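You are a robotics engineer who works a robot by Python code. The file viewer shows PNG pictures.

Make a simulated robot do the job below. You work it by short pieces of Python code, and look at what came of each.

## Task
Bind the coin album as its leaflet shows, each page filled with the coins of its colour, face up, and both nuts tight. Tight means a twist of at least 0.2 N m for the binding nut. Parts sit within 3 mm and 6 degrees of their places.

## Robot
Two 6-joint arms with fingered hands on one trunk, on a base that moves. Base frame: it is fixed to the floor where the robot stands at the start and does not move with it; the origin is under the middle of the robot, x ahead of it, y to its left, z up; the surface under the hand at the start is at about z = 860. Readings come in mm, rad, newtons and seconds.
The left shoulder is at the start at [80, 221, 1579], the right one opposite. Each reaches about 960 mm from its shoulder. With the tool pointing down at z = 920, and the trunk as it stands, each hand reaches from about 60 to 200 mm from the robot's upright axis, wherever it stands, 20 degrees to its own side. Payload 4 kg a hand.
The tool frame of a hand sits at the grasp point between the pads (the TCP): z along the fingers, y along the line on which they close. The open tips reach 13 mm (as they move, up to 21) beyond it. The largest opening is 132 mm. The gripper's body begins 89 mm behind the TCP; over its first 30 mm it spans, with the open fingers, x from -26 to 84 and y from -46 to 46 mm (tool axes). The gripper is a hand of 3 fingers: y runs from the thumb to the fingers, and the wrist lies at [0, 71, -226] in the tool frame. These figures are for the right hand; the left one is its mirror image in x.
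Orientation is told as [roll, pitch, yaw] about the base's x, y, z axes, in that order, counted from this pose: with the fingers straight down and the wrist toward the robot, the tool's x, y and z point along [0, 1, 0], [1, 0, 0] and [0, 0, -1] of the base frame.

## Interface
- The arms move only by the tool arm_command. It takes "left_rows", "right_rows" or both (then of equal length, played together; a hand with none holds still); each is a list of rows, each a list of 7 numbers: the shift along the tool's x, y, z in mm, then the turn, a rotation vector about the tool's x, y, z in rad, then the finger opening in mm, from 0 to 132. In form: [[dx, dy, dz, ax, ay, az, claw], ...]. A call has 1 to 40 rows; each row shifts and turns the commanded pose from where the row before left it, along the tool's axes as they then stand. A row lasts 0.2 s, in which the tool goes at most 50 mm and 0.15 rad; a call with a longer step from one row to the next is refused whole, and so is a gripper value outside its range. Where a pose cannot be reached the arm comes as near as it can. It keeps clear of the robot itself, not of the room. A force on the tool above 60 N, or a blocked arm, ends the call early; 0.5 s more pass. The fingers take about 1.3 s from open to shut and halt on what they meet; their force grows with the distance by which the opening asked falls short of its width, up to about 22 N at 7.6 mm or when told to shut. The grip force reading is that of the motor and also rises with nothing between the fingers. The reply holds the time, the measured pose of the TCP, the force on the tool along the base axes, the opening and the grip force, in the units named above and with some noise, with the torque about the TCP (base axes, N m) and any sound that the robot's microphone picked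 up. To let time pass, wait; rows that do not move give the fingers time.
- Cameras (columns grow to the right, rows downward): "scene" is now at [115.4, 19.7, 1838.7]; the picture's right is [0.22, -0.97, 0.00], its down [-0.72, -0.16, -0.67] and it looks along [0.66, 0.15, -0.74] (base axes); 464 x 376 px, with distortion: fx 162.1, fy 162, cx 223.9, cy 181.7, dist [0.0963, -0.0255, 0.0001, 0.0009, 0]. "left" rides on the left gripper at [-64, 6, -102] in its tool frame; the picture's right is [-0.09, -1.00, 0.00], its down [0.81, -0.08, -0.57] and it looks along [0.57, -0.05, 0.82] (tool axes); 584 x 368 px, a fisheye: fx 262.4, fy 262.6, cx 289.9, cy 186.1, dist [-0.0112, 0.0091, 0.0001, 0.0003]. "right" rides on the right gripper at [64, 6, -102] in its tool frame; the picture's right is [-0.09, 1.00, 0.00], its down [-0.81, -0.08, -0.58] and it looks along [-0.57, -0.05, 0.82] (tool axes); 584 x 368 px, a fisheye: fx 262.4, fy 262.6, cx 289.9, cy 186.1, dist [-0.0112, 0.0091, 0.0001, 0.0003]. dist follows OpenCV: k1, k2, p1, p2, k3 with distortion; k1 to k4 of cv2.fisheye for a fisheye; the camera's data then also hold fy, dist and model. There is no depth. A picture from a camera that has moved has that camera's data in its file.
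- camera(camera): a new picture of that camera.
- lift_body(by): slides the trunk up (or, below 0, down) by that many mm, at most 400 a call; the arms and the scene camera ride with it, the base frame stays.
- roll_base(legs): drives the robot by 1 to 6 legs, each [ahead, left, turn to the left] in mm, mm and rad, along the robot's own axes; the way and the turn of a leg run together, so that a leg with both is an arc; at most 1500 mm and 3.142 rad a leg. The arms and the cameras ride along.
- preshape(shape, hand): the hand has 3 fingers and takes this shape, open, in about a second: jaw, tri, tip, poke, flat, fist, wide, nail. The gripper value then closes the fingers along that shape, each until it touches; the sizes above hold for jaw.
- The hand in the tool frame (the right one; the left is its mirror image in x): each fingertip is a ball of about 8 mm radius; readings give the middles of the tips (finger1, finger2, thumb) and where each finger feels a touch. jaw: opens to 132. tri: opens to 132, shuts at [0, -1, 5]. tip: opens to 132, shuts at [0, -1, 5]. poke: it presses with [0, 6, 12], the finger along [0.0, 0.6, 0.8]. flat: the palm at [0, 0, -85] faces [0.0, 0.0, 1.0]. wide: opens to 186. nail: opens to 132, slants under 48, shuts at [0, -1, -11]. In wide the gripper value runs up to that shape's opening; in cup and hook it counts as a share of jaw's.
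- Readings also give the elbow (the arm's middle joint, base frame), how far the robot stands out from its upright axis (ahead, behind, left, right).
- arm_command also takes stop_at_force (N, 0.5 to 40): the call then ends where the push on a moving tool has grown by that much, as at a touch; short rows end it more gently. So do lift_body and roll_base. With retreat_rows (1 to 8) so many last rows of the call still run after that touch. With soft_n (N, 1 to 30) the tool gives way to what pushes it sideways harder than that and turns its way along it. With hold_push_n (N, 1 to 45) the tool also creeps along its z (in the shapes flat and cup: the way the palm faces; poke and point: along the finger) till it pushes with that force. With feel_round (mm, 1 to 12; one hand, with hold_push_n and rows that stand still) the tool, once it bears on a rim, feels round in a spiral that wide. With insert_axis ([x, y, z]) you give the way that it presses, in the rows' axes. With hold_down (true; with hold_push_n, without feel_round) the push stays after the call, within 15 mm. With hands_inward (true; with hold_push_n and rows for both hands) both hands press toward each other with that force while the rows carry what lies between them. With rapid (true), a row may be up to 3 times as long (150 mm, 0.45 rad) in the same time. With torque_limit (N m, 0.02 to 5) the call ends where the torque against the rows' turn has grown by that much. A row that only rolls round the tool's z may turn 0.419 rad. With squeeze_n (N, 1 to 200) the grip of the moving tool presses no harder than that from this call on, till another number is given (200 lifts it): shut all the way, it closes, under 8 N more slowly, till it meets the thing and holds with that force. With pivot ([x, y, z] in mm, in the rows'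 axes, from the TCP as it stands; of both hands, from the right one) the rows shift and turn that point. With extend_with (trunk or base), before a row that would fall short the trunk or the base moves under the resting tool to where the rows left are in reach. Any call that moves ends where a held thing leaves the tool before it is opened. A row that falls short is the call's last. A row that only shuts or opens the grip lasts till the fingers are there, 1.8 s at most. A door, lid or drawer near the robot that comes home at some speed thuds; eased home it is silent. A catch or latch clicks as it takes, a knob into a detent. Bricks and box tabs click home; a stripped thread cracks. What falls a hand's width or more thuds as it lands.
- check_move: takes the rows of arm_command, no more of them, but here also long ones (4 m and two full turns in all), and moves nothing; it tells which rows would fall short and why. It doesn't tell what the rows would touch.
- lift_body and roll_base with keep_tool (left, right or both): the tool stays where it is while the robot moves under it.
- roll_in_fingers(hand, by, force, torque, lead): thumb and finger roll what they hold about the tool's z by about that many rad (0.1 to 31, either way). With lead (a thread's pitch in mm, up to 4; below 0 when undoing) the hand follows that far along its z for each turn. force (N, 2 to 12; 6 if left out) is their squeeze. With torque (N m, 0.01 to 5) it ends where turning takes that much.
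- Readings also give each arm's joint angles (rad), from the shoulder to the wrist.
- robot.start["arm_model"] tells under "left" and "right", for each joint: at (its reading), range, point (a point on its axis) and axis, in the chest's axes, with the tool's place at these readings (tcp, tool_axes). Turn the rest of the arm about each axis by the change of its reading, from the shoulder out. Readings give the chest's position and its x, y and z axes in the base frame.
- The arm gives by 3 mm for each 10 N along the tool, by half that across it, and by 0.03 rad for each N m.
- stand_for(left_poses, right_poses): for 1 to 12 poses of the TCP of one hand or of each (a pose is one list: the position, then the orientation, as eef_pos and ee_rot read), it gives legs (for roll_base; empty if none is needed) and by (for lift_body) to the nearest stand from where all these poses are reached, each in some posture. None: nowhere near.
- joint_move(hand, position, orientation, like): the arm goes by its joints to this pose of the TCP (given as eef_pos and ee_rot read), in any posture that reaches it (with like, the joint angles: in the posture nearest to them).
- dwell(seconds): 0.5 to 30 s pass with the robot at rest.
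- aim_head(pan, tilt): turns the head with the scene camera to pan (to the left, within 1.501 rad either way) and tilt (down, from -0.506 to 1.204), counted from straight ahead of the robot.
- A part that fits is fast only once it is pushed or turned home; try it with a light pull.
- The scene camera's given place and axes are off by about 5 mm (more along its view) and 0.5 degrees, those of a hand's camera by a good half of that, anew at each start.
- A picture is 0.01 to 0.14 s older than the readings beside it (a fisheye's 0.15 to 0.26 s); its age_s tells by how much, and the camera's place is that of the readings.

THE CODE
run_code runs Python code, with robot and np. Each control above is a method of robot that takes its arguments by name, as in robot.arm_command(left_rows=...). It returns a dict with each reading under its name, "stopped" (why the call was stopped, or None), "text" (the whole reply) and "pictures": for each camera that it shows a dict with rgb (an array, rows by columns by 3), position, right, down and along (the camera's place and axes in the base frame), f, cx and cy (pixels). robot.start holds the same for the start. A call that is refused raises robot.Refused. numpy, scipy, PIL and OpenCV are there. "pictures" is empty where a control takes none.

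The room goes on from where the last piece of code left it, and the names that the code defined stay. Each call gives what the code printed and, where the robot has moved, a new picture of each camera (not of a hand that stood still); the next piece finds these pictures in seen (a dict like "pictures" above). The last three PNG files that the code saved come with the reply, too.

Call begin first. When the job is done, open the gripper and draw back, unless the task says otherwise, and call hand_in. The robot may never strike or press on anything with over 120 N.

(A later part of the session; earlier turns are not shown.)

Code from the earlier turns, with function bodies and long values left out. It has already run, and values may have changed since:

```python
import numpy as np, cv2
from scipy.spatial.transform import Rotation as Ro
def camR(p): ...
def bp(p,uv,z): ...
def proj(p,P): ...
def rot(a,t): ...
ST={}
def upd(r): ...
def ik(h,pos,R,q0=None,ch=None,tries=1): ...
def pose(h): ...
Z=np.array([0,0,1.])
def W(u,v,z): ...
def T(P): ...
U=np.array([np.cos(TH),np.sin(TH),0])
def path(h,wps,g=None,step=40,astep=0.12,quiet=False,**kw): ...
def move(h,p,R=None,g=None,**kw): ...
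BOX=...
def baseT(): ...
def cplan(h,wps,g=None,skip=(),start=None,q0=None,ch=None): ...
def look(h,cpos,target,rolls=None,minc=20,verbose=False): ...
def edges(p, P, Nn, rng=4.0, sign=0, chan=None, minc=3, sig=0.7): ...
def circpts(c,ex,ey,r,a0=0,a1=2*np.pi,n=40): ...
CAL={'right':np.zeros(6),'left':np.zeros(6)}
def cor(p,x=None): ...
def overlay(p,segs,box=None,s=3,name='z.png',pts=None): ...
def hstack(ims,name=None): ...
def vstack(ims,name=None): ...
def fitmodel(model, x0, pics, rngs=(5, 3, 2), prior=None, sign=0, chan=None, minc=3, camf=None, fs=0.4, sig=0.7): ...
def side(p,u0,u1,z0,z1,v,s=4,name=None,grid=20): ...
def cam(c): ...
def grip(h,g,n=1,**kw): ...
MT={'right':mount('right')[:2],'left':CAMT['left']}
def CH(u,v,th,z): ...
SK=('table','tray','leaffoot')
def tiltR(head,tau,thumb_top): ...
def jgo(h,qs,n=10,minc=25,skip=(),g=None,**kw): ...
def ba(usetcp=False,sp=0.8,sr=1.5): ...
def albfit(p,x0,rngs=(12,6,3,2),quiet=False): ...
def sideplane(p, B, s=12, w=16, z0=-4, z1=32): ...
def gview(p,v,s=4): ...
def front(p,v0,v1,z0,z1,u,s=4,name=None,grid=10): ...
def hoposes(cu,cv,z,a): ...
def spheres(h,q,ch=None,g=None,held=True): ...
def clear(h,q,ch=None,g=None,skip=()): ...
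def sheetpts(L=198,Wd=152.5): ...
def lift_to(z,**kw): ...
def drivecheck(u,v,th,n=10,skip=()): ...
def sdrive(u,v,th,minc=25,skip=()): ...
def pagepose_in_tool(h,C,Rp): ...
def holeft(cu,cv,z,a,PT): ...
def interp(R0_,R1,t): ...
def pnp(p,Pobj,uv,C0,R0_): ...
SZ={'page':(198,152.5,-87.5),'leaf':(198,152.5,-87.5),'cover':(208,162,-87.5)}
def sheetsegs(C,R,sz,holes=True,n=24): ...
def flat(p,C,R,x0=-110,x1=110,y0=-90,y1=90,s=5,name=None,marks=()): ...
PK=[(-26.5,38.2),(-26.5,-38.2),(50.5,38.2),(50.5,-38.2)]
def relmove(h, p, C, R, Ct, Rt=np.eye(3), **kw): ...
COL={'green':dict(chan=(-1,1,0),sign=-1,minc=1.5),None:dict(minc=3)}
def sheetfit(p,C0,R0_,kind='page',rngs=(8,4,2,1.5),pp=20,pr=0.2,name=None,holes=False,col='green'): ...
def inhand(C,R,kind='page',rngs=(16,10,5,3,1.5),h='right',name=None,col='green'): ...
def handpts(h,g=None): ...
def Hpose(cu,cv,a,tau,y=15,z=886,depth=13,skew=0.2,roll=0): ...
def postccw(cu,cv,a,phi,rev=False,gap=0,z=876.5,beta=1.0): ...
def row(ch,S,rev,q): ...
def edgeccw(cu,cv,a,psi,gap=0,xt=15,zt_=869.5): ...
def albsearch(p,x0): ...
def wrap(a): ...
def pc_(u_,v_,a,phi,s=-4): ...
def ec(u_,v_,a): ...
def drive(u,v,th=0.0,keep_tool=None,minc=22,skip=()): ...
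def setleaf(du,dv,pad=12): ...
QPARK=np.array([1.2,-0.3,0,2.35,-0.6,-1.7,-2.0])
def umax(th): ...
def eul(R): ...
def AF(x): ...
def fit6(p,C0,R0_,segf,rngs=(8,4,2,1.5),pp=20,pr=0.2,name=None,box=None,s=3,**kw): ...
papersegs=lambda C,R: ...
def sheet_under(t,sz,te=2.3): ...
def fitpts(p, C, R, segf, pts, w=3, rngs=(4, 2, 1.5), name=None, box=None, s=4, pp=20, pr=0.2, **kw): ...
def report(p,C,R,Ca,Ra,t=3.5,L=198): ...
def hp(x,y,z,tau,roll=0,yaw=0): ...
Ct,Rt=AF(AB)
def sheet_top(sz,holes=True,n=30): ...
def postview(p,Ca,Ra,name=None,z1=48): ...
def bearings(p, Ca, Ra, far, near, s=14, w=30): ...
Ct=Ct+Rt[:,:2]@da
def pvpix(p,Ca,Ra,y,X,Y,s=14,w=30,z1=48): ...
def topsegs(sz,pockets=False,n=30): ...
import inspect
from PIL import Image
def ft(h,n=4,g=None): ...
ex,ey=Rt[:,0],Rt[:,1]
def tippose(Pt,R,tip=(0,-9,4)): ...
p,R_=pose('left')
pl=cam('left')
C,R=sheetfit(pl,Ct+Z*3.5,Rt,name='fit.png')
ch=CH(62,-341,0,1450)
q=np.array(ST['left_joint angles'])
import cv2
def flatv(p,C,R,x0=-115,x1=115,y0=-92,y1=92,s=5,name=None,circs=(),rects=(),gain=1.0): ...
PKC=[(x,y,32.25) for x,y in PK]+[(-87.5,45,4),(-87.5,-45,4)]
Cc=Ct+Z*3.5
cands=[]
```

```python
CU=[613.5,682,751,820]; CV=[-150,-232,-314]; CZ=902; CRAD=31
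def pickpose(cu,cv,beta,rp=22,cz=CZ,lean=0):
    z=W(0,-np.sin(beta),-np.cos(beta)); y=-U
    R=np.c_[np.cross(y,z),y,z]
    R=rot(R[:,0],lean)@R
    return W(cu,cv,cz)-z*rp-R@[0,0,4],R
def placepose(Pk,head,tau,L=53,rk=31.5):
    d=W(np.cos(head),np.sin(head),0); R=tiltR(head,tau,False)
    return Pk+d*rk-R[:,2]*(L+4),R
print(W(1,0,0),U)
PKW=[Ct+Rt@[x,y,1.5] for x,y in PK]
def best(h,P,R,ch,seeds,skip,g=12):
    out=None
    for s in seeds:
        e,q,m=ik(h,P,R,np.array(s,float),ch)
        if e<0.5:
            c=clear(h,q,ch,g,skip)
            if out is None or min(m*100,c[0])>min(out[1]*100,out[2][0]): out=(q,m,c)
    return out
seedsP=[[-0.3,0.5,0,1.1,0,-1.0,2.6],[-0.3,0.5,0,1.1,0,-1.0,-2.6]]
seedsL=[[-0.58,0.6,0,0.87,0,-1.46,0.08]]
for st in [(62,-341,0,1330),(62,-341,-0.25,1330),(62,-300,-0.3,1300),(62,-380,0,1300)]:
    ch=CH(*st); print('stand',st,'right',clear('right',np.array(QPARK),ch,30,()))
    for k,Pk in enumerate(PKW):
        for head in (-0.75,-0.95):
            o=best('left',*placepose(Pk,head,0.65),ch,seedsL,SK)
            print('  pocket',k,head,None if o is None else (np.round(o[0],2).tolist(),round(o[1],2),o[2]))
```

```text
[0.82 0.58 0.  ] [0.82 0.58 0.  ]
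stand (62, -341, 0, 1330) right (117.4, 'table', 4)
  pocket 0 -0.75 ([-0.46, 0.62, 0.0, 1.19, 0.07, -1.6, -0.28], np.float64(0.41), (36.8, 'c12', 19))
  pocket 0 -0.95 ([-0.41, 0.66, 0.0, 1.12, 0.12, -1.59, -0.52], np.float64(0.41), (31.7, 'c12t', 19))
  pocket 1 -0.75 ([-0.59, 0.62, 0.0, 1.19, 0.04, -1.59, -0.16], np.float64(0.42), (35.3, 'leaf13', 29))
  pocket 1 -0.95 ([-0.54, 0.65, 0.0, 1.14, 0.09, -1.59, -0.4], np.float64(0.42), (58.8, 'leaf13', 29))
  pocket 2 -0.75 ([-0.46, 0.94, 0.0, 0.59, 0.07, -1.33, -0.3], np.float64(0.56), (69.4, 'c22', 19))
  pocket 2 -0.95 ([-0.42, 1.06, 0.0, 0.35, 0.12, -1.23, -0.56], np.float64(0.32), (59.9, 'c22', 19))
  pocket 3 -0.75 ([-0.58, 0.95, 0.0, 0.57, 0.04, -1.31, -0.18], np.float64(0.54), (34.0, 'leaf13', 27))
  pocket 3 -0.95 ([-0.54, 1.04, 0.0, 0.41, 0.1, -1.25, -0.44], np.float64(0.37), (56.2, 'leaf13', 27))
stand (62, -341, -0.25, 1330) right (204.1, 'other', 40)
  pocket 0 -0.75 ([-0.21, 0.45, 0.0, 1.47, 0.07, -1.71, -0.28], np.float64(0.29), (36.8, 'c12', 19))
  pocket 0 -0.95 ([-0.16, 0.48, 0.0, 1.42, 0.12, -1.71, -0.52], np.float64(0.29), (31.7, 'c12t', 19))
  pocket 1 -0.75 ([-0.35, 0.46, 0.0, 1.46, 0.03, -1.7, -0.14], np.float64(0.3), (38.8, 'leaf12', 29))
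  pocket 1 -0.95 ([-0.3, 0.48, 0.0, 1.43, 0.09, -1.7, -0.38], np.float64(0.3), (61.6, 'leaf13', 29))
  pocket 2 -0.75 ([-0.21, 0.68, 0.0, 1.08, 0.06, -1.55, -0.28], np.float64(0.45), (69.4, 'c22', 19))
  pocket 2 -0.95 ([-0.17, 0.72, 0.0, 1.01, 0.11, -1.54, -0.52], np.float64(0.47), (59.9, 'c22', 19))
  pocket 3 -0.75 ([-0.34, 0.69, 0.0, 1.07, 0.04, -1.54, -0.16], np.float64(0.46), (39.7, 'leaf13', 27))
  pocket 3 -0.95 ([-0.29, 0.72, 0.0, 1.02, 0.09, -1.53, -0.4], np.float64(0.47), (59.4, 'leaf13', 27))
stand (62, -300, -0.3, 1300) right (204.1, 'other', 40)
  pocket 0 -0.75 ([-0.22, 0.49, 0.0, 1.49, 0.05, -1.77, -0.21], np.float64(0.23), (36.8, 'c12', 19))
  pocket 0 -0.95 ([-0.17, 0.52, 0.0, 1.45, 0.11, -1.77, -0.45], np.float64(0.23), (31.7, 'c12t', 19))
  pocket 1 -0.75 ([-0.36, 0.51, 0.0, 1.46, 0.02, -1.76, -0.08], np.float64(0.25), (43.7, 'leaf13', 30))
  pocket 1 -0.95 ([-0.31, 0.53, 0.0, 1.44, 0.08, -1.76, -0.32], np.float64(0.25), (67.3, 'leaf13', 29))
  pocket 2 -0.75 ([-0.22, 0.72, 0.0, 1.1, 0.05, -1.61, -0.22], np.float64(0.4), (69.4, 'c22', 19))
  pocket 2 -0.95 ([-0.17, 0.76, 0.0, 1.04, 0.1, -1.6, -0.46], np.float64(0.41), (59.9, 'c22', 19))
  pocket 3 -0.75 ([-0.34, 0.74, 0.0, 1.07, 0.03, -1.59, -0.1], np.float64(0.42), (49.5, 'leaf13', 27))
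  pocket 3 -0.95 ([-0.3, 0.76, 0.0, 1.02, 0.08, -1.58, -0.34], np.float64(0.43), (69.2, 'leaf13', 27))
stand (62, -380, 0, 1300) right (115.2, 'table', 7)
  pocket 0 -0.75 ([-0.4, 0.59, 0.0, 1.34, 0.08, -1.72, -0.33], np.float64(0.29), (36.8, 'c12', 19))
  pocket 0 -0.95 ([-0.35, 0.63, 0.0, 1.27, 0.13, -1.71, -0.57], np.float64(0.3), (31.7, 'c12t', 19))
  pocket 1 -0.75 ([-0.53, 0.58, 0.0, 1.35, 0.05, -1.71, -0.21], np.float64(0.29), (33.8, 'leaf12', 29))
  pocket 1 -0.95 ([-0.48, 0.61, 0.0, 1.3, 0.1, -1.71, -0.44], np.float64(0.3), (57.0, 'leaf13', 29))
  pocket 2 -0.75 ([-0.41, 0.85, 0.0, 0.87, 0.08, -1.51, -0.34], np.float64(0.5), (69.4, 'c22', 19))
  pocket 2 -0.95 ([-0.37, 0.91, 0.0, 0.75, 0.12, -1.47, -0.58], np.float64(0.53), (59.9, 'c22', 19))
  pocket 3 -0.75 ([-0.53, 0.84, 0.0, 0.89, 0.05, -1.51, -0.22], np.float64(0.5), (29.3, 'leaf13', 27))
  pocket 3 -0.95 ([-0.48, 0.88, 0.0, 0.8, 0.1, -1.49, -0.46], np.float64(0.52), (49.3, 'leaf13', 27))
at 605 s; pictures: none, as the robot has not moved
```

```python
def skipc(i,j): return SK+(f'c{i}{j}',f'c{i}{j}t',f'hold{i}{j}')
for st in [(62,-341,0,1330),(62,-341,-0.15,1350)]:
    ch=CH(*st); print('stand',st)
    for i in range(4):
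      for j in range(3):
        s=''
        for beta in (-0.4,0,0.3,0.6):
            o=best('left',*pickpose(CU[i],CV[j],beta),ch,seedsP,skipc(i,j))
            s+=f' | {beta}: '+('None' if o is None else f'{np.round(o[0][3:],1).tolist()} {o[1]:.2f} {o[2][0]:.0f}{o[2][1]}')
        print(i,j,s)
```

```text
stand (62, -341, 0, 1330)
0 0  | -0.4: None | 0: None | 0.3: None | 0.6: None
0 1  | -0.4: [1.8, -0.6, -1.6, -3.0] 0.01 25c02 | 0: [2.0, -0.2, -1.5, -2.9] 0.07 27c11t | 0.3: [2.0, 0.2, -1.5, -2.9] 0.11 26c00 | 0.6: [2.0, 0.5, -1.4, -2.9] 0.11 22c00
0 2  | -0.4: [1.7, -0.7, -1.6, -2.9] 0.15 14leaf13 | 0: [1.9, -0.3, -1.6, -2.8] 0.22 27c12t | 0.3: [2.0, 0.0, -1.4, -2.7] 0.27 26c01 | 0.6: [2.0, 0.4, -1.3, -2.7] 0.27 22c01
1 0  | -0.4: None | 0: None | 0.3: None | 0.6: None
1 1  | -0.4: [1.6, -0.6, -1.5, -3.0] 0.01 25c12 | 0: [1.8, -0.1, -1.5, -2.9] 0.05 28c21t | 0.3: [1.8, 0.2, -1.4, -2.9] 0.09 26c10 | 0.6: [1.7, 0.5, -1.3, -2.9] 0.08 22c10
1 2  | -0.4: [1.4, -0.6, -1.5, -2.9] 0.15 27c02t | 0: [1.7, -0.2, -1.5, -2.8] 0.19 28c22t | 0.3: [1.7, 0.1, -1.4, -2.8] 0.23 26c11 | 0.6: [1.7, 0.4, -1.2, -2.8] 0.23 22c11
2 0  | -0.4: None | 0: None | 0.3: None | 0.6: None
2 1  | -0.4: [1.3, -0.5, -1.4, -3.0] 0.03 25c22 | 0: [1.5, -0.1, -1.4, -3.0] 0.05 28c31t | 0.3: [1.5, 0.2, -1.3, -2.9] 0.06 26c20 | 0.6: [1.5, 0.5, -1.2, -3.0] 0.04 19rack
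2 2  | -0.4: [1.1, -0.6, -1.4, -2.8] 0.18 27c32t | 0: [1.4, -0.2, -1.3, -2.8] 0.18 28c32t | 0.3: [1.5, 0.1, -1.3, -2.8] 0.19 26c21 | 0.6: [1.5, 0.4, -1.2, -2.8] 0.17 22c21
3 0  | -0.4: None | 0: None | 0.3: None | 0.6: None
3 1  | -0.4: [0.9, -0.6, -1.2, -2.9] 0.10 25c32 | 0: [1.1, -0.1, -1.2, -3.0] 0.04 29c21t | 0.3: [1.2, 0.2, -1.2, -3.0] 0.02 26c30 | 0.6: None
3 2  | -0.4: [0.7, -0.6, -1.2, -2.7] 0.28 27c22t | 0: [1.0, -0.2, -1.2, -2.8] 0.18 29c22t | 0.3: [1.1, 0.1, -1.1, -2.8] 0.15 26c31 | 0.6: [1.1, 0.5, -1.0, -2.9] 0.09 22c31
stand (62, -341, -0.15, 1350)
0 0  | -0.4: None | 0: None | 0.3: None | 0.6: None
0 1  | -0.4: [1.9, -0.6, -1.6, -3.0] 0.03 25c02 | 0: [2.1, -0.2, -1.5, -2.9] 0.07 27c11t | 0.3: [2.1, 0.2, -1.4, -2.9] 0.08 26c00 | 0.6: [2.0, 0.5, -1.4, -3.0] 0.05 22c00
0 2  | -0.4: [1.8, -0.7, -1.6, -2.8] 0.16 14leaf13 | 0: [2.0, -0.3, -1.5, -2.8] 0.23 27c12t | 0.3: [2.1, 0.0, -1.4, -2.7] 0.26 26c01 | 0.6: [2.0, 0.4, -1.3, -2.8] 0.23 22c01
1 0  | -0.4: None | 0: None | 0.3: None | 0.6: None
1 1  | -0.4: [1.7, -0.6, -1.5, -3.0] 0.01 25c12 | 0: [1.9, -0.1, -1.5, -3.0] 0.04 28c21t | 0.3: [1.9, 0.2, -1.4, -2.9] 0.06 26c10 | 0.6: [1.8, 0.5, -1.3, -3.0] 0.04 22c10
1 2  | -0.4: [1.6, -0.6, -1.5, -2.9] 0.15 27c02t | 0: [1.8, -0.2, -1.5, -2.8] 0.19 28c22t | 0.3: [1.8, 0.1, -1.4, -2.8] 0.22 26c11 | 0.6: [1.8, 0.4, -1.2, -2.8] 0.20 22c11
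2 0  | -0.4: None | 0: None | 0.3: None | 0.6: None
2 1  | -0.4: [1.5, -0.5, -1.4, -3.0] 0.02 25c22 | 0: [1.6, -0.1, -1.4, -3.0] 0.03 28c31t | 0.3: [1.6, 0.2, -1.3, -3.0] 0.04 26c20 | 0.6: [1.6, 0.5, -1.2, -3.0] 0.01 22rack
2 2  | -0.4: [1.3, -0.6, -1.4, -2.8] 0.17 27c32t | 0: [1.5, -0.2, -1.4, -2.8] 0.17 28c32t | 0.3: [1.6, 0.1, -1.3, -2.8] 0.18 26c21 | 0.6: [1.6, 0.4, -1.2, -2.9] 0.15 22c21
3 0  | -0.4: None | 0: None | 0.3: None | 0.6: None
3 1  | -0.4: [1.1, -0.5, -1.2, -2.9] 0.06 25c32 | 0: [1.3, -0.1, -1.2, -3.0] 0.03 29c21t | 0.3: [1.3, 0.2, -1.2, -3.0] 0.01 26c30 | 0.6: None
3 2  | -0.4: [0.9, -0.6, -1.2, -2.8] 0.22 27c22t | 0: [1.2, -0.2, -1.2, -2.8] 0.17 29c22t | 0.3: [1.3, 0.1, -1.2, -2.9] 0.14 26c31 | 0.6: [1.2, 0.5, -1.1, -2.9] 0.09 22c31
at 605 s; pictures: none, as the robot has not moved
```

```python
for st in [(60,-250,-0.4,1320),(60,-220,-0.5,1300),(60,-190,-0.6,1300),(60,-160,-0.7,1280)]:
    ch=CH(*st); print('stand',st,'right',clear('right',np.array(QPARK),ch,30,()))
    for k,Pk in enumerate(PKW):
        o=best('left',*placepose(Pk,-0.9,0.65),ch,seedsL,SK)
        print('  pocket',k,None if o is None else (np.round(o[0],2).tolist(),round(o[1],2),o[2]))
    for i,j in ((0,0),(1,0),(2,0),(3,0),(0,2),(3,2)):
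        s=''
        for beta in (-0.3,0,0.3):
            o=best('left',*pickpose(CU[i],CV[j],beta),ch,seedsP[1:],skipc(i,j))
            s+=f' | {beta}: '+('None' if o is None else f'{np.round(o[0][[0,3,5,6]],1).tolist()} {o[1]:.2f} {o[2][0]:.0f}{o[2][1]}')
        print(i,j,s)
```

```text
stand (60, -250, -0.4, 1320) right (204.1, 'other', 40)
  pocket 0 ([-0.15, 0.51, 0.0, 1.41, 0.08, -1.71, -0.33], np.float64(0.3), (31.7, 'c12t', 19))
  pocket 1 ([-0.29, 0.53, 0.0, 1.37, 0.05, -1.69, -0.2], np.float64(0.32), (63.9, 'leafs4', 9))
  pocket 2 ([-0.15, 0.75, 0.0, 0.99, 0.08, -1.53, -0.35], np.float64(0.47), (61.2, 'c22', 19))
  pocket 3 ([-0.27, 0.78, 0.0, 0.93, 0.05, -1.5, -0.23], np.float64(0.51), (70.7, 'leaf13', 27))
0 0  | -0.3: None | 0: [0.2, 2.3, -1.6, -3.0] 0.02 16rack | 0.3: [0.4, 2.3, -1.6, -3.0] 0.05 -21rack
1 0  | -0.3: None | 0: [0.2, 2.1, -1.6, -3.0] 0.00 16rack | 0.3: [0.4, 2.1, -1.5, -3.0] 0.04 -21rack
2 0  | -0.3: None | 0: None | 0.3: [0.4, 1.8, -1.5, -3.0] 0.03 -21rack
3 0  | -0.3: None | 0: None | 0.3: [0.4, 1.6, -1.4, -3.0] 0.00 -5rack
0 2  | -0.3: [-0.4, 1.9, -1.7, -2.8] 0.24 27c12t | 0: [-0.2, 2.1, -1.7, -2.7] 0.33 27c12t | 0.3: [-0.1, 2.2, -1.5, -2.6] 0.40 26c01
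3 2  | -0.3: [-0.1, 1.2, -1.4, -2.8] 0.24 28c22t | 0: [-0.0, 1.4, -1.4, -2.8] 0.25 29c22t | 0.3: [0.1, 1.5, -1.3, -2.7] 0.27 26c31
stand (60, -220, -0.5, 1300) right (204.1, 'other', 40)
  pocket 0 ([-0.09, 0.5, 0.0, 1.48, 0.07, -1.77, -0.29], np.float64(0.24), (31.7, 'c12t', 19))
  pocket 1 ([-0.23, 0.54, 0.0, 1.42, 0.04, -1.74, -0.16], np.float64(0.26), (63.9, 'leafs4', 9))
  pocket 2 ([-0.08, 0.73, 0.0, 1.08, 0.07, -1.6, -0.31], np.float64(0.4), (61.2, 'c22', 19))
  pocket 3 ([-0.2, 0.77, 0.0, 1.01, 0.05, -1.57, -0.2], np.float64(0.44), (77.4, 'leaf13', 27))
0 0  | -0.3: None | 0: [0.2, 2.3, -1.7, -3.0] 0.04 16rack | 0.3: [0.5, 2.4, -1.6, -2.9] 0.10 -21rack
1 0  | -0.3: None | 0: [0.3, 2.1, -1.7, -3.0] 0.02 16rack | 0.3: [0.5, 2.1, -1.6, -2.9] 0.08 -21rack
2 0  | -0.3: None | 0: [0.3, 1.9, -1.6, -3.0] 0.00 16rack | 0.3: [0.5, 1.9, -1.5, -2.9] 0.06 -21rack
3 0  | -0.3: None | 0: None | 0.3: [0.5, 1.7, -1.4, -3.0] 0.04 -18rack
0 2  | -0.3: [-0.3, 1.9, -1.8, -2.8] 0.19 27c12t | 0: [-0.2, 2.1, -1.7, -2.7] 0.27 27c12t | 0.3: [-0.0, 2.2, -1.6, -2.6] 0.35 26c01
3 2  | -0.3: [-0.1, 1.2, -1.5, -2.8] 0.23 28c22t | 0: [0.0, 1.4, -1.4, -2.7] 0.26 29c22t | 0.3: [0.2, 1.5, -1.4, -2.7] 0.30 26c31
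stand (60, -190, -0.6, 1300) right (204.1, 'other', 40)
  pocket 0 ([-0.02, 0.49, 0.0, 1.5, 0.06, -1.78, -0.26], np.float64(0.23), (31.7, 'c12t', 19))
  pocket 1 ([-0.16, 0.53, 0.0, 1.43, 0.03, -1.75, -0.13], np.float64(0.26), (63.9, 'leafs4', 9))
  pocket 2 ([-0.01, 0.71, 0.0, 1.11, 0.06, -1.62, -0.28], np.float64(0.39), (61.2, 'c22', 19))
  pocket 3 ([-0.13, 0.76, 0.0, 1.03, 0.04, -1.57, -0.17], np.float64(0.43), (81.9, 'leaf13', 28))
0 0  | -0.3: [0.1, 2.3, -1.8, -3.0] 0.00 26c01 | 0: [0.3, 2.4, -1.7, -2.9] 0.08 16rack | 0.3: [0.5, 2.4, -1.6, -2.9] 0.13 -21rack
1 0  | -0.3: None | 0: [0.3, 2.2, -1.7, -3.0] 0.05 16rack | 0.3: [0.5, 2.2, -1.6, -2.9] 0.11 -21rack
2 0  | -0.3: None | 0: [0.4, 1.9, -1.6, -3.0] 0.03 16rack | 0.3: [0.5, 2.0, -1.5, -2.9] 0.09 -21rack
3 0  | -0.3: None | 0: [0.4, 1.7, -1.5, -3.0] 0.02 19rack | 0.3: [0.6, 1.7, -1.4, -2.9] 0.07 -23rack
0 2  | -0.3: [-0.3, 1.9, -1.8, -2.7] 0.17 27c12t | 0: [-0.1, 2.1, -1.8, -2.6] 0.25 27c12t | 0.3: [0.0, 2.2, -1.6, -2.5] 0.33 26c01
3 2  | -0.3: [0.0, 1.3, -1.5, -2.8] 0.24 28c22t | 0: [0.1, 1.5, -1.5, -2.7] 0.28 29c22t | 0.3: [0.2, 1.6, -1.4, -2.7] 0.32 26c31
stand (60, -160, -0.7, 1280) right (204.1, 'other', 40)
  pocket 0 ([0.05, 0.5, 0.0, 1.55, 0.06, -1.83, -0.23], np.float64(0.17), (31.7, 'c12t', 19))
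  pocket 1 ([-0.09, 0.54, 0.0, 1.47, 0.03, -1.8, -0.1], np.float64(0.21), (63.9, 'leafs4', 9))
  pocket 2 ([0.07, 0.71, 0.0, 1.18, 0.06, -1.68, -0.25], np.float64(0.33), (61.2, 'c22', 19))
  pocket 3 ([-0.06, 0.76, 0.0, 1.09, 0.03, -1.63, -0.14], np.float64(0.38), (81.5, 'c02t', 26))
0 0  | -0.3: None | 0: [0.3, 2.4, -1.8, -2.9] 0.09 16rack | 0.3: [0.6, 2.5, -1.7, -2.8] 0.11 -21rack
1 0  | -0.3: None | 0: [0.4, 2.2, -1.7, -2.9] 0.06 16rack | 0.3: [0.6, 2.3, -1.7, -2.9] 0.14 -21rack
2 0  | -0.3: None | 0: [0.4, 2.0, -1.7, -3.0] 0.04 16rack | 0.3: [0.6, 2.0, -1.6, -2.9] 0.12 -21rack
3 0  | -0.3: None | 0: [0.5, 1.8, -1.6, -3.0] 0.03 13rack | 0.3: [0.6, 1.8, -1.5, -2.9] 0.10 -32rack
0 2  | -0.3: [-0.2, 1.9, -1.9, -2.8] 0.11 27c12t | 0: [-0.1, 2.1, -1.8, -2.6] 0.18 27c12t | 0.3: [0.1, 2.3, -1.7, -2.5] 0.29 26c01
3 2  | -0.3: [0.1, 1.3, -1.5, -2.8] 0.23 28c22t | 0: [0.2, 1.5, -1.5, -2.7] 0.28 29c22t | 0.3: [0.3, 1.6, -1.4, -2.7] 0.35 26c31
at 605 s; pictures: none, as the robot has not moved
```

```python
r=robot.aim_head(pan=-1.5,tilt=0.7); upd(r)
ps=cam('scene'); Image.fromarray(ps['rgb']).resize((464*2,376*2),Image.BICUBIC).save('s.png')
print(T(pose('right')[0]),T(np.array(ST['right_elbow'])))
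r=robot.aim_head(pan=0.3,tilt=0.85); upd(r)
```

```text
[ 193.1 -854.1  976.2] [ 111.14 -488.29 1080.3 ]
at 609 s; pictures: scene, s.png
```

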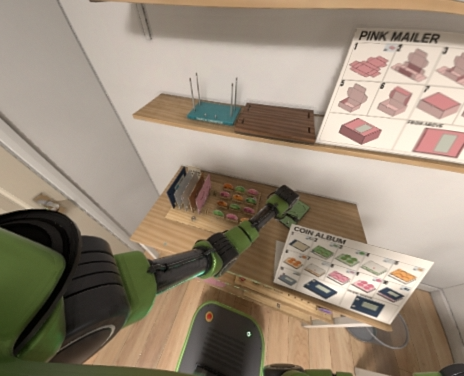

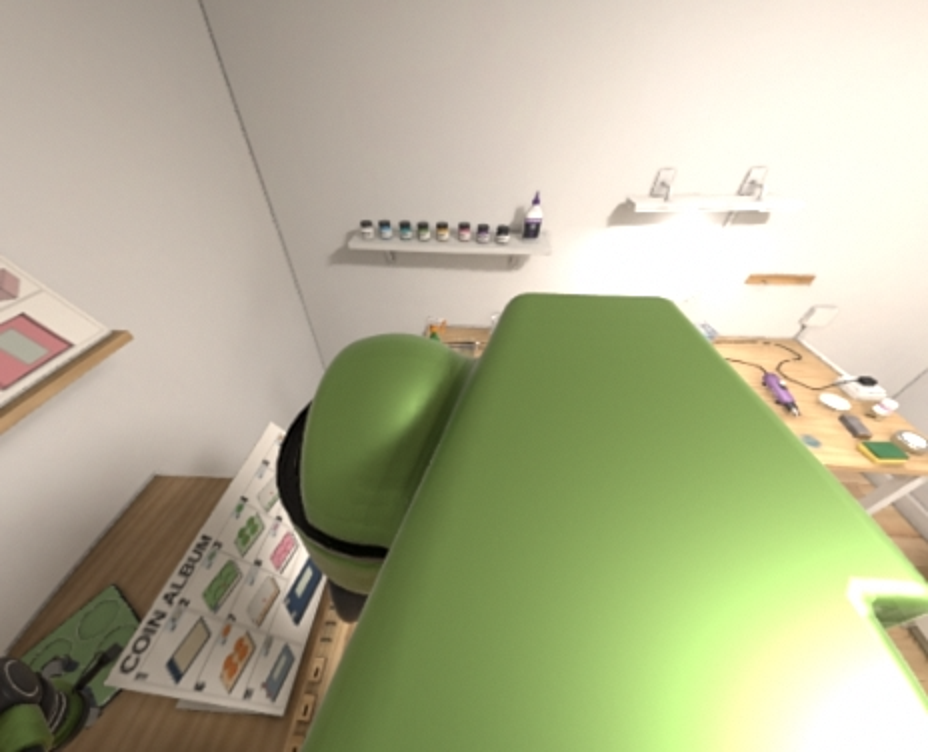

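```python
for z in (750,860,950):
    print(z,[T(bp(ps,np.array(uv)/2,z)) for uv in ((835,468),(925,474),(425,330))])
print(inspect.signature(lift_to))
```

```text
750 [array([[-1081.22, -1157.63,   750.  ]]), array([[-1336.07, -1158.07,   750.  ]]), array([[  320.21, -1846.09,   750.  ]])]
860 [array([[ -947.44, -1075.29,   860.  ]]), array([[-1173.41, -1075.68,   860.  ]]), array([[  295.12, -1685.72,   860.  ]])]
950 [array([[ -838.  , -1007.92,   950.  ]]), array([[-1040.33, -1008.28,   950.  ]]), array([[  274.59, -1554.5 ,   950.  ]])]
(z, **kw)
at 609 s; pictures: none, as the robot has not moved
```

```python
BOX['table2']=([-1400,-1800,0],[330,-1010,1000])
p,R_=pose('left'); move('left',p+Z*40,rot(Z,-0.25)@R_)
drive(60,-190,-0.6,keep_tool='left')
lift_to(1340,keep_tool='left')
print(baseT(),ST['left_joint angles'],ST['chest position'])
r=robot.aim_head(pan=0.4,tilt=0.8); upd(r)
```

```text
t=610.0 left T=[ 706.  -489.2  993.7] rpy=[-0.001, -0.718, -0.751] F=[ 0.5 -0.5 -0.4] w=29.4 gf=0.0 
base [  57.67 -195.5    -0.6 ] None [738.0, 290.0, 302.0, 558.0]
chest 1412.6 None
(np.float64(57.67451694256742), np.float64(-195.49583140169898), -0.605) [-0.155, 0.48, 0.0, 1.543, 0.005, -1.997, 0.007] [162.6, -128.1, 1412.6]
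at 621 s; pictures: scene, right, left
```

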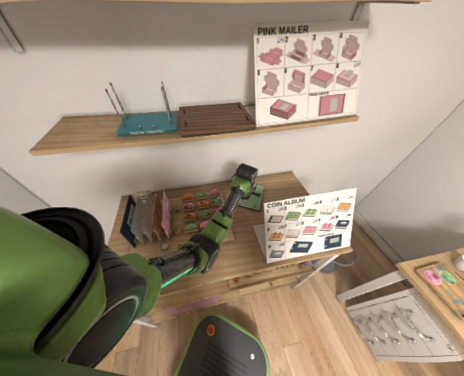

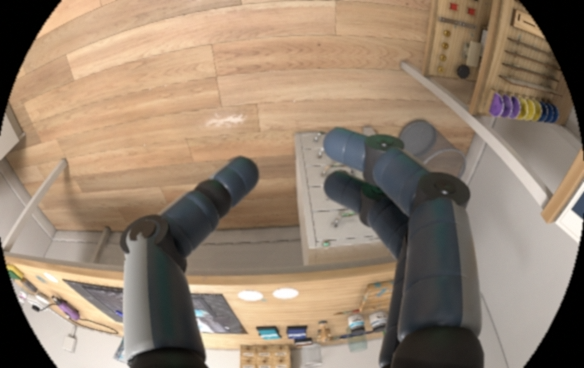

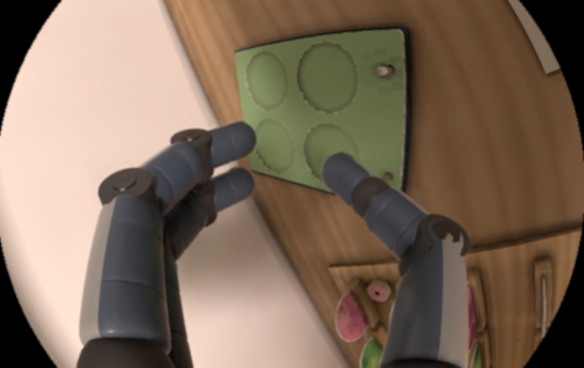

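```python
b=baseT()
for zc in (1412,1380):
    ch=CH(b[0],b[1],b[2],zc)
    for k,Pk in enumerate(PKW):
        for tau in (0.6,0.8):
            o=best('left',*placepose(Pk,-0.9,tau),ch,seedsL,SK)
            print(zc,'pocket',k,tau,None if o is None else (np.round(o[0],2).tolist(),round(o[1],2),o[2]))
cands=[]
for head,tau,roll,dist in [(-0.6,0.8,0,220),(-0.6,0.75,0,300),(-0.9,0.5,0.0,270),(-1.2,0.7,0.4,230),(-1.3,0.8,-0.4,230),(-0.8,0.8,0.7,210),(-0.6,0.5,-0.5,260),(-1.5,0.6,0,270),(-0.9,0.9,0,195),(-0.6,0.5,0.6,280),(-0.8,0.7,-0.9,220)]:
    Rr=tiltR(head,tau,False)@rot([0,0,1],roll)
    c,M=MT['left']; al=Rr@np.array([0.57,-0.05,0.82]); dn=Rr@np.array([0.81,-0.08,-0.57])
    d=al*np.cos(0.25)-dn*np.sin(0.25)
    P=Cc-d*dist-Rr@c
    res=cplan('left',[(P,Rr)],g=90,skip=())
    print(head,tau,roll,dist,T(P),res['err'],res['margin'],res['clear'],res['jump'])
    cands.append((P,Rr))
```

```text
1412 pocket 0 0.6 ([-0.0, 0.4, 0.0, 1.29, 0.08, -1.43, -0.3], np.float64(0.58), (24.6, 'c12', 19))
1412 pocket 0 0.8 ([-0.02, 0.54, 0.0, 1.16, 0.02, -1.63, -0.27], np.float64(0.38), (53.0, 'c22t', 18))
1412 pocket 1 0.6 ([-0.14, 0.44, 0.0, 1.22, 0.04, -1.4, -0.15], np.float64(0.61), (62.3, 'leafs4', 9))
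1412 pocket 1 0.8 ([-0.15, 0.59, 0.0, 1.07, 0.01, -1.6, -0.14], np.float64(0.41), (59.3, 'leaf13', 29))
1412 pocket 2 0.6 ([0.01, 0.67, 0.0, 0.84, 0.09, -1.25, -0.32], np.float64(0.76), (54.8, 'c22', 19))
1412 pocket 2 0.8 ([-0.01, 0.88, 0.0, 0.54, 0.02, -1.36, -0.29], np.float64(0.51), (82.2, 'wall', 0))
1412 pocket 3 0.6 ([-0.11, 0.72, 0.0, 0.74, 0.05, -1.2, -0.2], np.float64(0.7), (78.7, 'leaf13', 28))
1412 pocket 3 0.8 None
1380 pocket 0 0.6 ([-0.0, 0.4, 0.0, 1.37, 0.08, -1.52, -0.29], np.float64(0.49), (24.6, 'c12', 19))
1380 pocket 0 0.8 ([-0.02, 0.55, 0.0, 1.24, 0.02, -1.72, -0.27], np.float64(0.29), (53.0, 'c22t', 18))
1380 pocket 1 0.6 ([-0.14, 0.44, 0.0, 1.31, 0.04, -1.49, -0.15], np.float64(0.52), (62.3, 'leafs4', 9))
1380 pocket 1 0.8 ([-0.15, 0.59, 0.0, 1.16, 0.01, -1.69, -0.14], np.float64(0.32), (59.3, 'leaf13', 29))
1380 pocket 2 0.6 ([0.01, 0.65, 0.0, 0.96, 0.08, -1.36, -0.31], np.float64(0.65), (54.8, 'c22', 19))
1380 pocket 2 0.8 ([-0.01, 0.84, 0.0, 0.71, 0.02, -1.49, -0.29], np.float64(0.52), (82.2, 'wall', 0))
1380 pocket 3 0.6 ([-0.11, 0.7, 0.0, 0.88, 0.05, -1.31, -0.19], np.float64(0.7), (79.1, 'leaf13', 28))
1380 pocket 3 0.8 ([-0.12, 0.93, 0.0, 0.55, 0.01, -1.41, -0.17], np.float64(0.52), (73.8, 'leaf13', 27))
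-0.6 0.8 0 220 [ 717.21 -500.68  942.94] 0.0 0.12 (34.4, 'table', 2) 0.11
-0.6 0.75 0 300 [ 654.4  -491.82  991.9 ] 0.0 0.04 (12.1, 'leaf12', 9) 0.13
-0.9 0.5 0.0 270 [ 678.71 -446.77  941.78] 0.0 0.15 (20.3, 'c02t', 18) 0.18
-1.2 0.7 0.4 230 [ 737.58 -452.01  936.72] 0.0 0.08 (24.1, 'c22', 8) 0.16
-1.3 0.8 -0.4 230 [ 750.15 -463.44  954.24] 0.0 0.05 (48.7, 'table', 2) 0.14
-0.8 0.8 0.7 210 [ 730.45 -485.32  932.01] 0.0 0.07 (32.2, 'table', 2) 0.15
-0.6 0.5 -0.5 260 [ 674.21 -483.82  948.19] 0.0 0.11 (37.0, 'table', 2) 0.15
-1.5 0.6 0 270 [ 745.49 -409.82  954.59] 0.0 0.07 (-5.2, 'c22t', 8) 0.18
-0.9 0.9 0 195 [ 749.71 -493.79  931.07] 0.0 0.08 (26.2, 'table', 2) 0.13
-0.6 0.5 0.6 280 [ 644.99 -470.74  929.55] 0.0 0.09 (9.2, 'leaf13', 13) 0.11
-0.8 0.7 -0.9 220 [ 727.5  -484.25  942.95] 0.0 0.07 (46.5, 'table', 2) 0.11
at 621 s; pictures: none, as the robot has not moved
```

```python
CP=[]
for k in (0,6,10,4,8,5,3,2):
    P,Rr=cands[k]
    res=cplan('left',[(P,Rr)],g=70,skip=())
    if res['err']>1 or res['clear'][0]<18: print('skip',k,res); continue
    move('left',P,Rr,g=70,quiet=True); grip('left',70,2,quiet=True)
    CP.append([cam('left') for _ in range(3)])
    if k==4: lift_to(1385,keep_tool='left')
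ims=[flatv(ps_[0],Cc,Rt,s=2.5,circs=PKC,rects=[(198,152.5)],gain=1.3) for ps_ in CP]
vstack([hstack(ims[i:i+3]+[np.zeros_like(ims[0])]*(3-len(ims[i:i+3]))) for i in range(0,len(ims),3)],'f.png');
print(CP[0][0].keys())
for ps_ in CP: print(np.std([p['position'] for p in ps_],0), np.std([p['along'] for p in ps_],0)*1000)
```

```text
chest 1383.4 None
dict_keys(['position', 'right', 'down', 'along', 'f', 'cx', 'cy', 'fy', 'dist', 'model', 'age_s', 'rgb', 'tcp', 'hand', 't'])
[0. 0. 0.] [0. 0. 0.]
[0. 0. 0.] [0. 0. 0.]
[0. 0. 0.] [0. 0. 0.]
[0. 0. 0.] [0. 0. 0.]
[0. 0. 0.] [0. 0. 0.]
[0. 0. 0.] [0. 0. 0.]
[0. 0. 0.] [0. 0. 0.]
[0. 0. 0.] [0. 0. 0.]
at 639 s; pictures: scene, right, left, f.png
```

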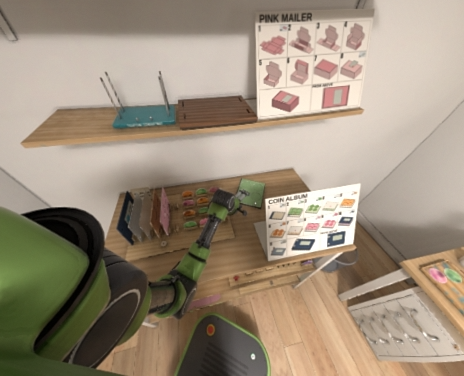

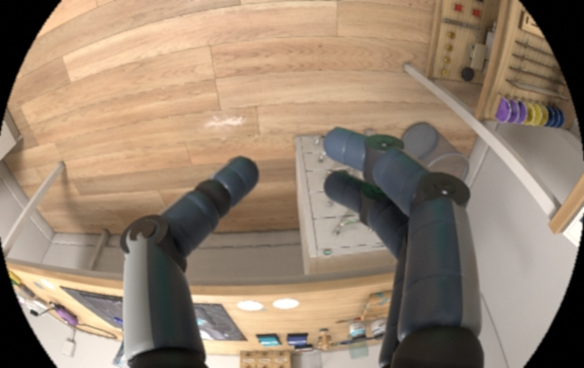

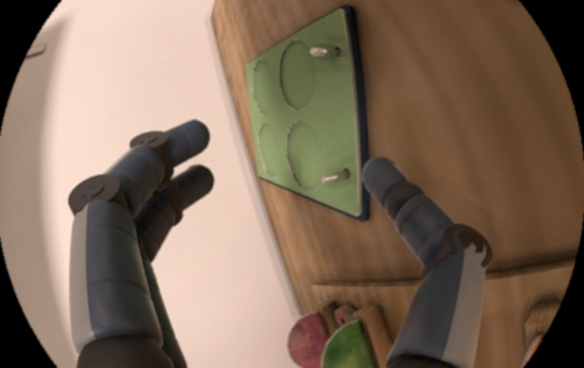

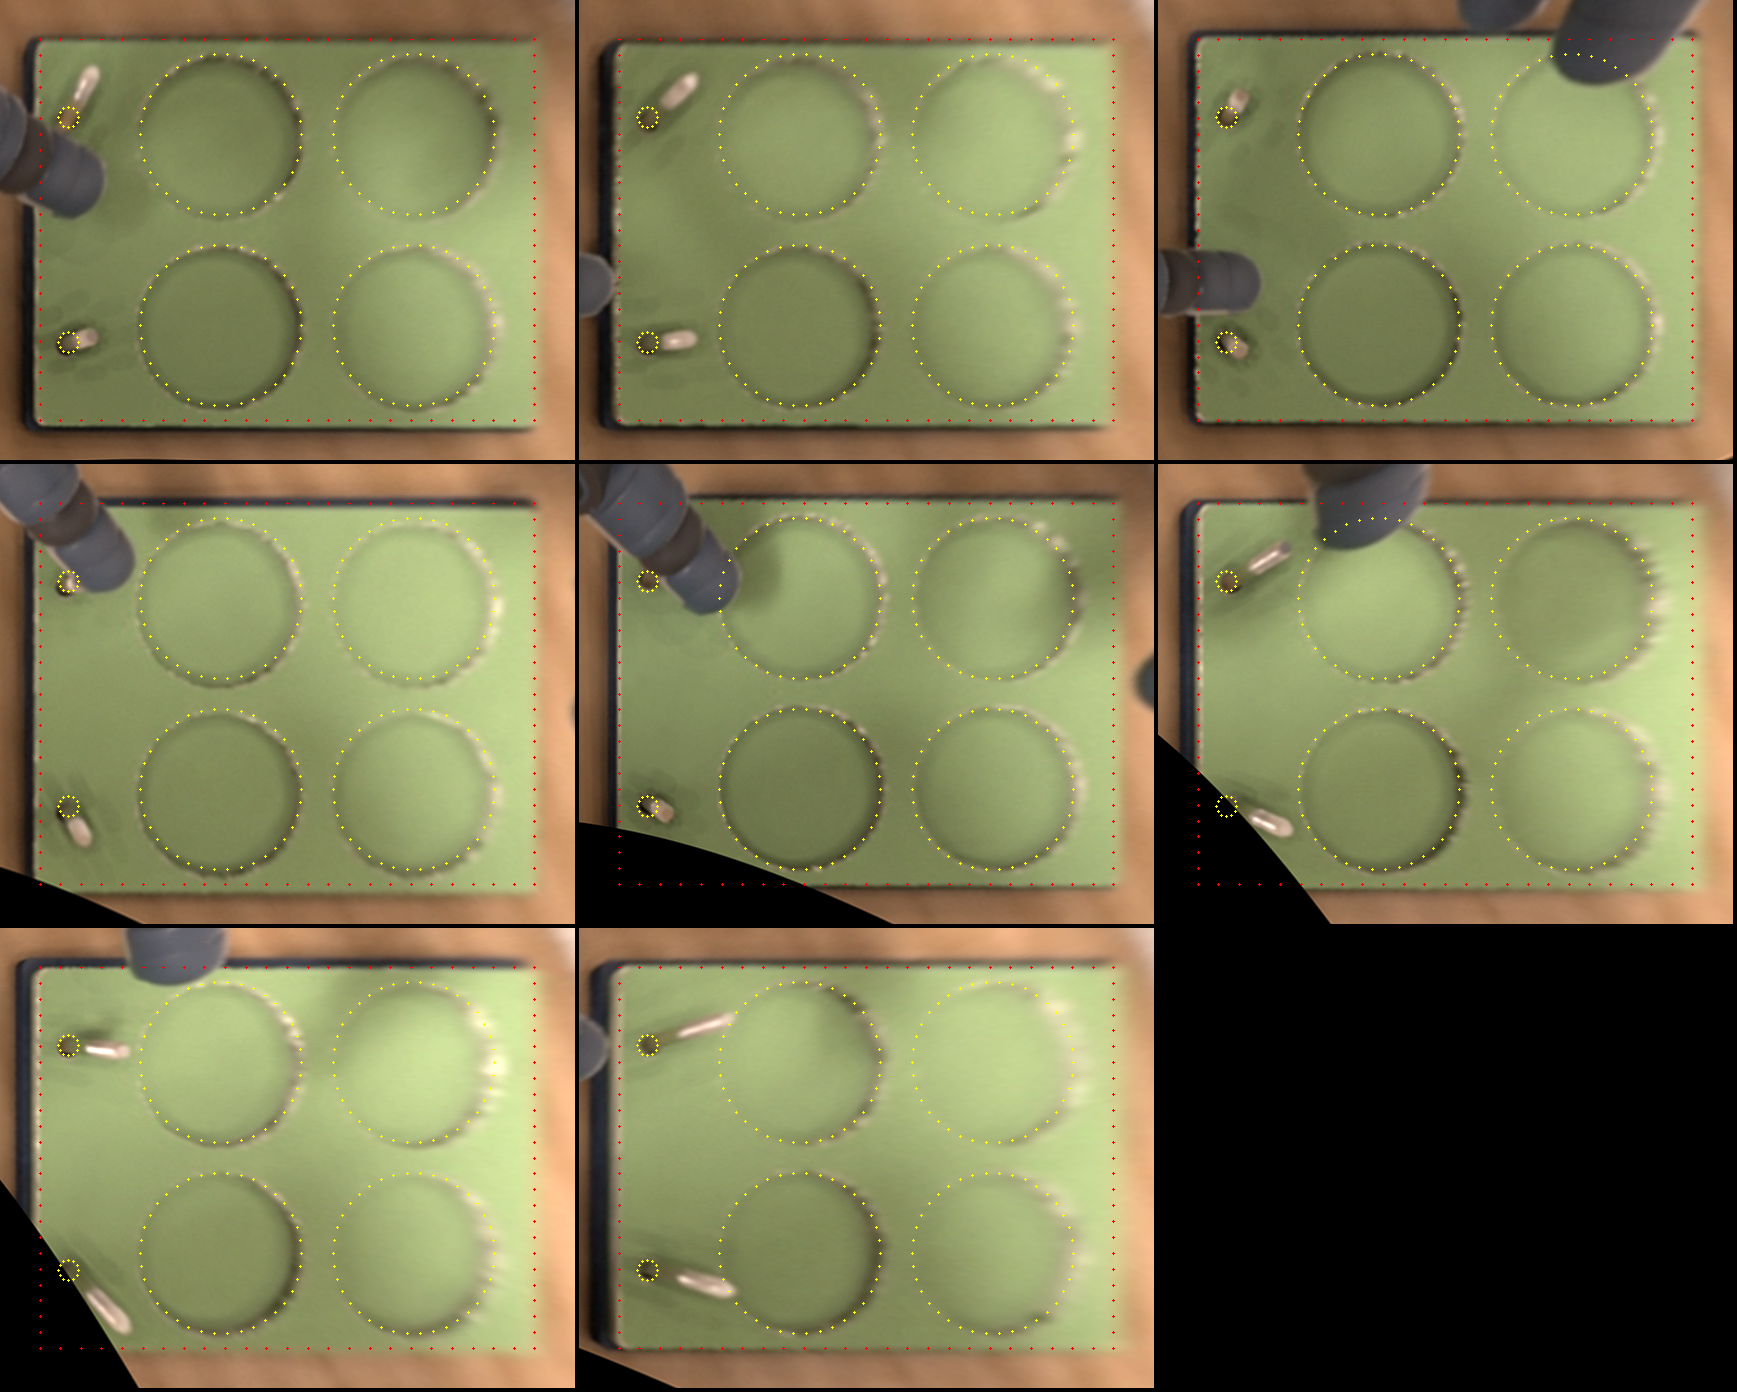

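```python
from scipy.ndimage import map_coordinates, gaussian_filter
from scipy.optimize import least_squares
def avgpic(ps_):
    p=dict(ps_[0]); p['rgb']=np.mean([q['rgb'].astype(float) for q in ps_],0).round().astype(np.uint8); return p
def prof(img,uv,nn,ts):
    xy=uv[:,None,:]+ts[None,:,None]*nn[:,None,:]
    return np.stack([map_coordinates(img[...,c].astype(float),[xy[...,1],xy[...,0]],order=1,mode='nearest') for c in range(3)],-1)
def imgn(pc,P,Tn,Nn):
    uv=proj(pc,P); t=proj(pc,P+Tn*0.5)-uv; n=np.c_[-t[:,1],t[:,0]]; n/=np.linalg.norm(n,axis=1)[:,None]+1e-9
    s=np.sign(((proj(pc,P+Nn*0.5)-uv)*n).sum(1)); return uv,n*s[:,None]
def inimg(uv,m=5): return (uv[:,0]>m)&(uv[:,0]<583-m)&(uv[:,1]>m)&(uv[:,1]<367-m)&(np.hypot(uv[:,0]-290,uv[:,1]-186)<285)
def outline(C,R,L,H,t,o,n=40,m=0.05):
    P=[];Tn=[];Nn=[];sid=[]
    s=np.linspace(-.5+m,.5-m,n)
    for k,(nv,tv,hl,ll) in enumerate(((R[:,0],R[:,1],L/2,H),(-R[:,0],R[:,1],L/2,H),(R[:,1],R[:,0],H/2,L),(-R[:,1],R[:,0],H/2,L))):
        c=C+nv*hl; dz=-t if (o-c)@nv>0 else 0
        P.append(c+s[:,None]*ll*tv+R[:,2]*dz); Tn.append(np.tile(tv,(n,1))); Nn.append(np.tile(nv,(n,1))); sid+= [k]*n
    return np.vstack(P),np.vstack(Tn),np.vstack(Nn),np.array(sid)
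isgreen=lambda c:(c[...,1]-c[...,0]>4)&(c[...,1]-c[...,2]>15)
def pageedge(pc,P,Tn,Nn,isin,rng=4):
    uv,n=imgn(pc,P,Tn,Nn); ts=np.arange(-rng-4,rng+3.01,0.25); pr=prof(pc['rgb'],uv,n,ts)
    a=pr[:,:5].mean(1); ok=inimg(uv,8)&isin(a); off=np.zeros(len(P))
    lum=pr.sum(-1); ch=pr[...,1]-pr[...,0]
    for i in np.where(ok)[0]:
        dark=lum[i].min()<0.55*a[i].sum()
        f=(lum[i]-lum[i].min())/(a[i].sum()-lum[i].min()+1e-6) if dark else (ch[i]-ch[i,-4:].mean())/(a[i,1]-a[i,0]-ch[i,-4:].mean()+1e-6)
        j=np.where((f[:-1]>=.5)&(f[1:]<.5))[0]
        if len(j)==0 or (not dark and ch[i,-4:].mean()>-10): ok[i]=False; continue
        j=j[0]; off[i]=ts[j]+0.25*(f[j]-.5)/(f[j]-f[j+1])
    return uv+n*off[:,None],n,ok
CPa=[avgpic(x) for x in CP]
def albCR(x): return Ct+Rt@[x[0],x[1],x[2]], rot(Z,x[3])@Rt
def pert(pc,e):
    q=dict(pc); M=Ro.from_rotvec(e[3:]*1e-3).as_matrix(); tp=np.array(pc['tcp'][0])
    q['position']=tp+M@(np.array(pc['position'])-tp)+e[:3]
    for k in ('right','down','along'): q[k]=M@np.array(pc[k])
    return q
x=np.r_[0,0,3.5,0,199,153.5,CAL['left'],np.zeros(6*len(CPa))]
for it in range(3):
    obs=[]
    for i,p in enumerate(CPa):
        pc=pert(cor(p,x[6:12]),x[12+6*i:18+6*i]); C_,R_=albCR(x)
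        P,Tn,Nn,sid=outline(C_,R_,x[4],x[5],3.2,np.array(pc['position']))
        obs.append(pageedge(pc,P,Tn,Nn,isgreen,rng=4 if it==0 else 2))
    def res(x):
        out=[]
        for i,p in enumerate(CPa):
            pc=pert(cor(p,x[6:12]),x[12+6*i:18+6*i]); C_,R_=albCR(x)
            P,Tn,Nn,sid=outline(C_,R_,x[4],x[5],3.2,np.array(pc['position'])); uv,n,ok=obs[i]
            out.append((((proj(pc,P)-uv)*n).sum(1)[ok])/0.8)
            out.append(x[12+6*i:18+6*i]/np.array([.5,.5,.5,2.5,2.5,2.5]))
        out.append((x[6:12]-CAL['left'])/np.array([3,3,3,5,5,5]))
        return np.concatenate(out)
    s_=least_squares(res,x,loss='soft_l1'); x=s_.x
    print(x[:6],x[6:12],[int(o[2].sum()) for o in obs],np.sqrt(np.mean(s_.fun**2)))
cov=np.linalg.inv(s_.jac.T@s_.jac); print(np.sqrt(np.diag(cov))[:12]); print(x[12:].reshape(-1,6))
XB=x.copy()
```

```text
[ -0.39  -0.94   4.22  -0.   199.35 153.69] [ 2.15 -0.01  8.16 -4.7   2.08  1.57] [103, 109, 117, 131, 96, 51, 86, 122] 0.5727692561626851
[ -0.28  -1.01   4.21  -0.   199.11 153.53] [ 2.06 -0.17  8.36 -4.7   2.37  1.1 ] [132, 125, 130, 133, 113, 76, 95, 106] 0.4750855496266371
[ -0.28  -0.99   4.2   -0.   199.1  153.51] [ 2.06 -0.14  8.4  -4.58  2.35  1.3 ] [132, 125, 130, 133, 113, 78, 101, 106] 0.4731767944500692
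[0.94 0.57 1.09 0.   1.73 1.29 0.7  0.92 2.03 2.75 2.02 2.63]
[[ 0.77  0.74 -1.02 -0.17 -2.9   0.48]
 [-0.54  0.21  0.2   0.37 -3.39  0.62]
 [ 0.08 -1.04  0.29 -0.48  4.    1.32]
 [ 0.98  1.21 -0.49  3.43 -1.15  0.71]
 [-0.24 -1.07 -0.   -0.15  2.47  1.21]
 [-0.23  0.21  0.05  1.85  2.55 -1.28]
 [-0.16 -0.17  0.59 -0.01 -0.35 -0.41]
 [-0.   -0.23 -0.07 -1.68  1.31 -4.72]]
at 639 s; pictures: none, as the robot has not moved
```

```python
CAL['left']=XB[6:12].copy(); Ct,Rt=albCR(np.r_[XB[:2],0,XB[3]]); SZ['page']=(199,153.5,-87.5)
def camavg(h,n=3):
    L=[]
    for i in range(n):
        if i: upd(robot.dwell(seconds=0.5))
        L.append(cam(h))
    p=avgpic(L)
    for k in ('position',): p[k]=np.mean([q[k] for q in L],0)
    M=Ro.from_matrix([camR(q) for q in L]).mean().as_matrix()
    p['right'],p['down'],p['along']=M[:,0],M[:,1],M[:,2]
    p['sd']=(np.std([q['position'] for q in L],0),np.std([q['along'] for q in L],0)*1000)
    return p
def jclear(h,qs,g=20,skip=(),n=12):
    q=np.array(ST[h+' joint angles'] if h+' joint angles' in ST else ST[h+'_joint angles']); worst=(999,'',0)
    for q1 in qs:
        for s in np.linspace(0,1,n)[1:]:
            c=clear(h,q+(np.array(q1)-q)*s,None,g,skip)
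            if c[0]<worst[0]: worst=c
        q=np.array(q1)
    return worst
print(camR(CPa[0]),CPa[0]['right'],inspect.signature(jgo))
FV=[]
for P,hd,ta in ((W(590,-300,1030),-0.55,0.55),(W(640,-250,1050),-0.9,0.6)):
    Rr=tiltR(hd,ta,False)
    print(cplan('left',[(pose('left')[0]+Z*60,pose('left')[1]),(P,Rr)],g=70))
```

```text
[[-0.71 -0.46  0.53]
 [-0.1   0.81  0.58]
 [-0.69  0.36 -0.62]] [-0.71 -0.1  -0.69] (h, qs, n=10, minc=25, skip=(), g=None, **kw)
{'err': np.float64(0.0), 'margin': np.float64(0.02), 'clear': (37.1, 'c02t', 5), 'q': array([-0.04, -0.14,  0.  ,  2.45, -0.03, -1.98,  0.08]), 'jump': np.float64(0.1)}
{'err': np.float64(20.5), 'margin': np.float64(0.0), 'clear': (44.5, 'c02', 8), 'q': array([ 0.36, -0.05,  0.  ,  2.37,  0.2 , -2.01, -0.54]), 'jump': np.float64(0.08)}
at 639 s; pictures: none, as the robot has not moved
```

```python
p,R_=pose('left')
path('left',[(p+Z*60,R_),(W(590,-300,1020),tiltR(-0.55,0.5,False))],g=70,quiet=True); grip('left',70,1,quiet=True)
FV.append(camavg('left')); print(FV[-1]['sd'])
P,Rr=W(670,-240,1020),tiltR(-0.7,0.5,False); res=cplan('left',[(P,Rr)],g=70); print(res)
if res['err']<1 and res['clear'][0]>20:
    move('left',P,Rr,quiet=True); grip('left',70,1,quiet=True); FV.append(camavg('left')); print(FV[-1]['sd'])
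ims=[]
for p in FV:
    ims.append(np.array(Image.fromarray(p['rgb']).resize((584*2,368*2),Image.BICUBIC)))
vstack(ims,'f.png');
```

```text
(array([0.05, 0.  , 0.05]), array([0.05, 0.08, 0.05]))
{'err': np.float64(0.0), 'margin': np.float64(0.11), 'clear': (38.4, 'c01t', 2), 'q': array([ 0.36, -0.06,  0.  ,  2.3 ,  0.17, -1.9 , -0.37]), 'jump': np.float64(0.13)}
(array([0.05, 0.09, 0.05]), array([0.14, 0.22, 0.08]))
at 645 s; pictures: scene, left, f.png
```

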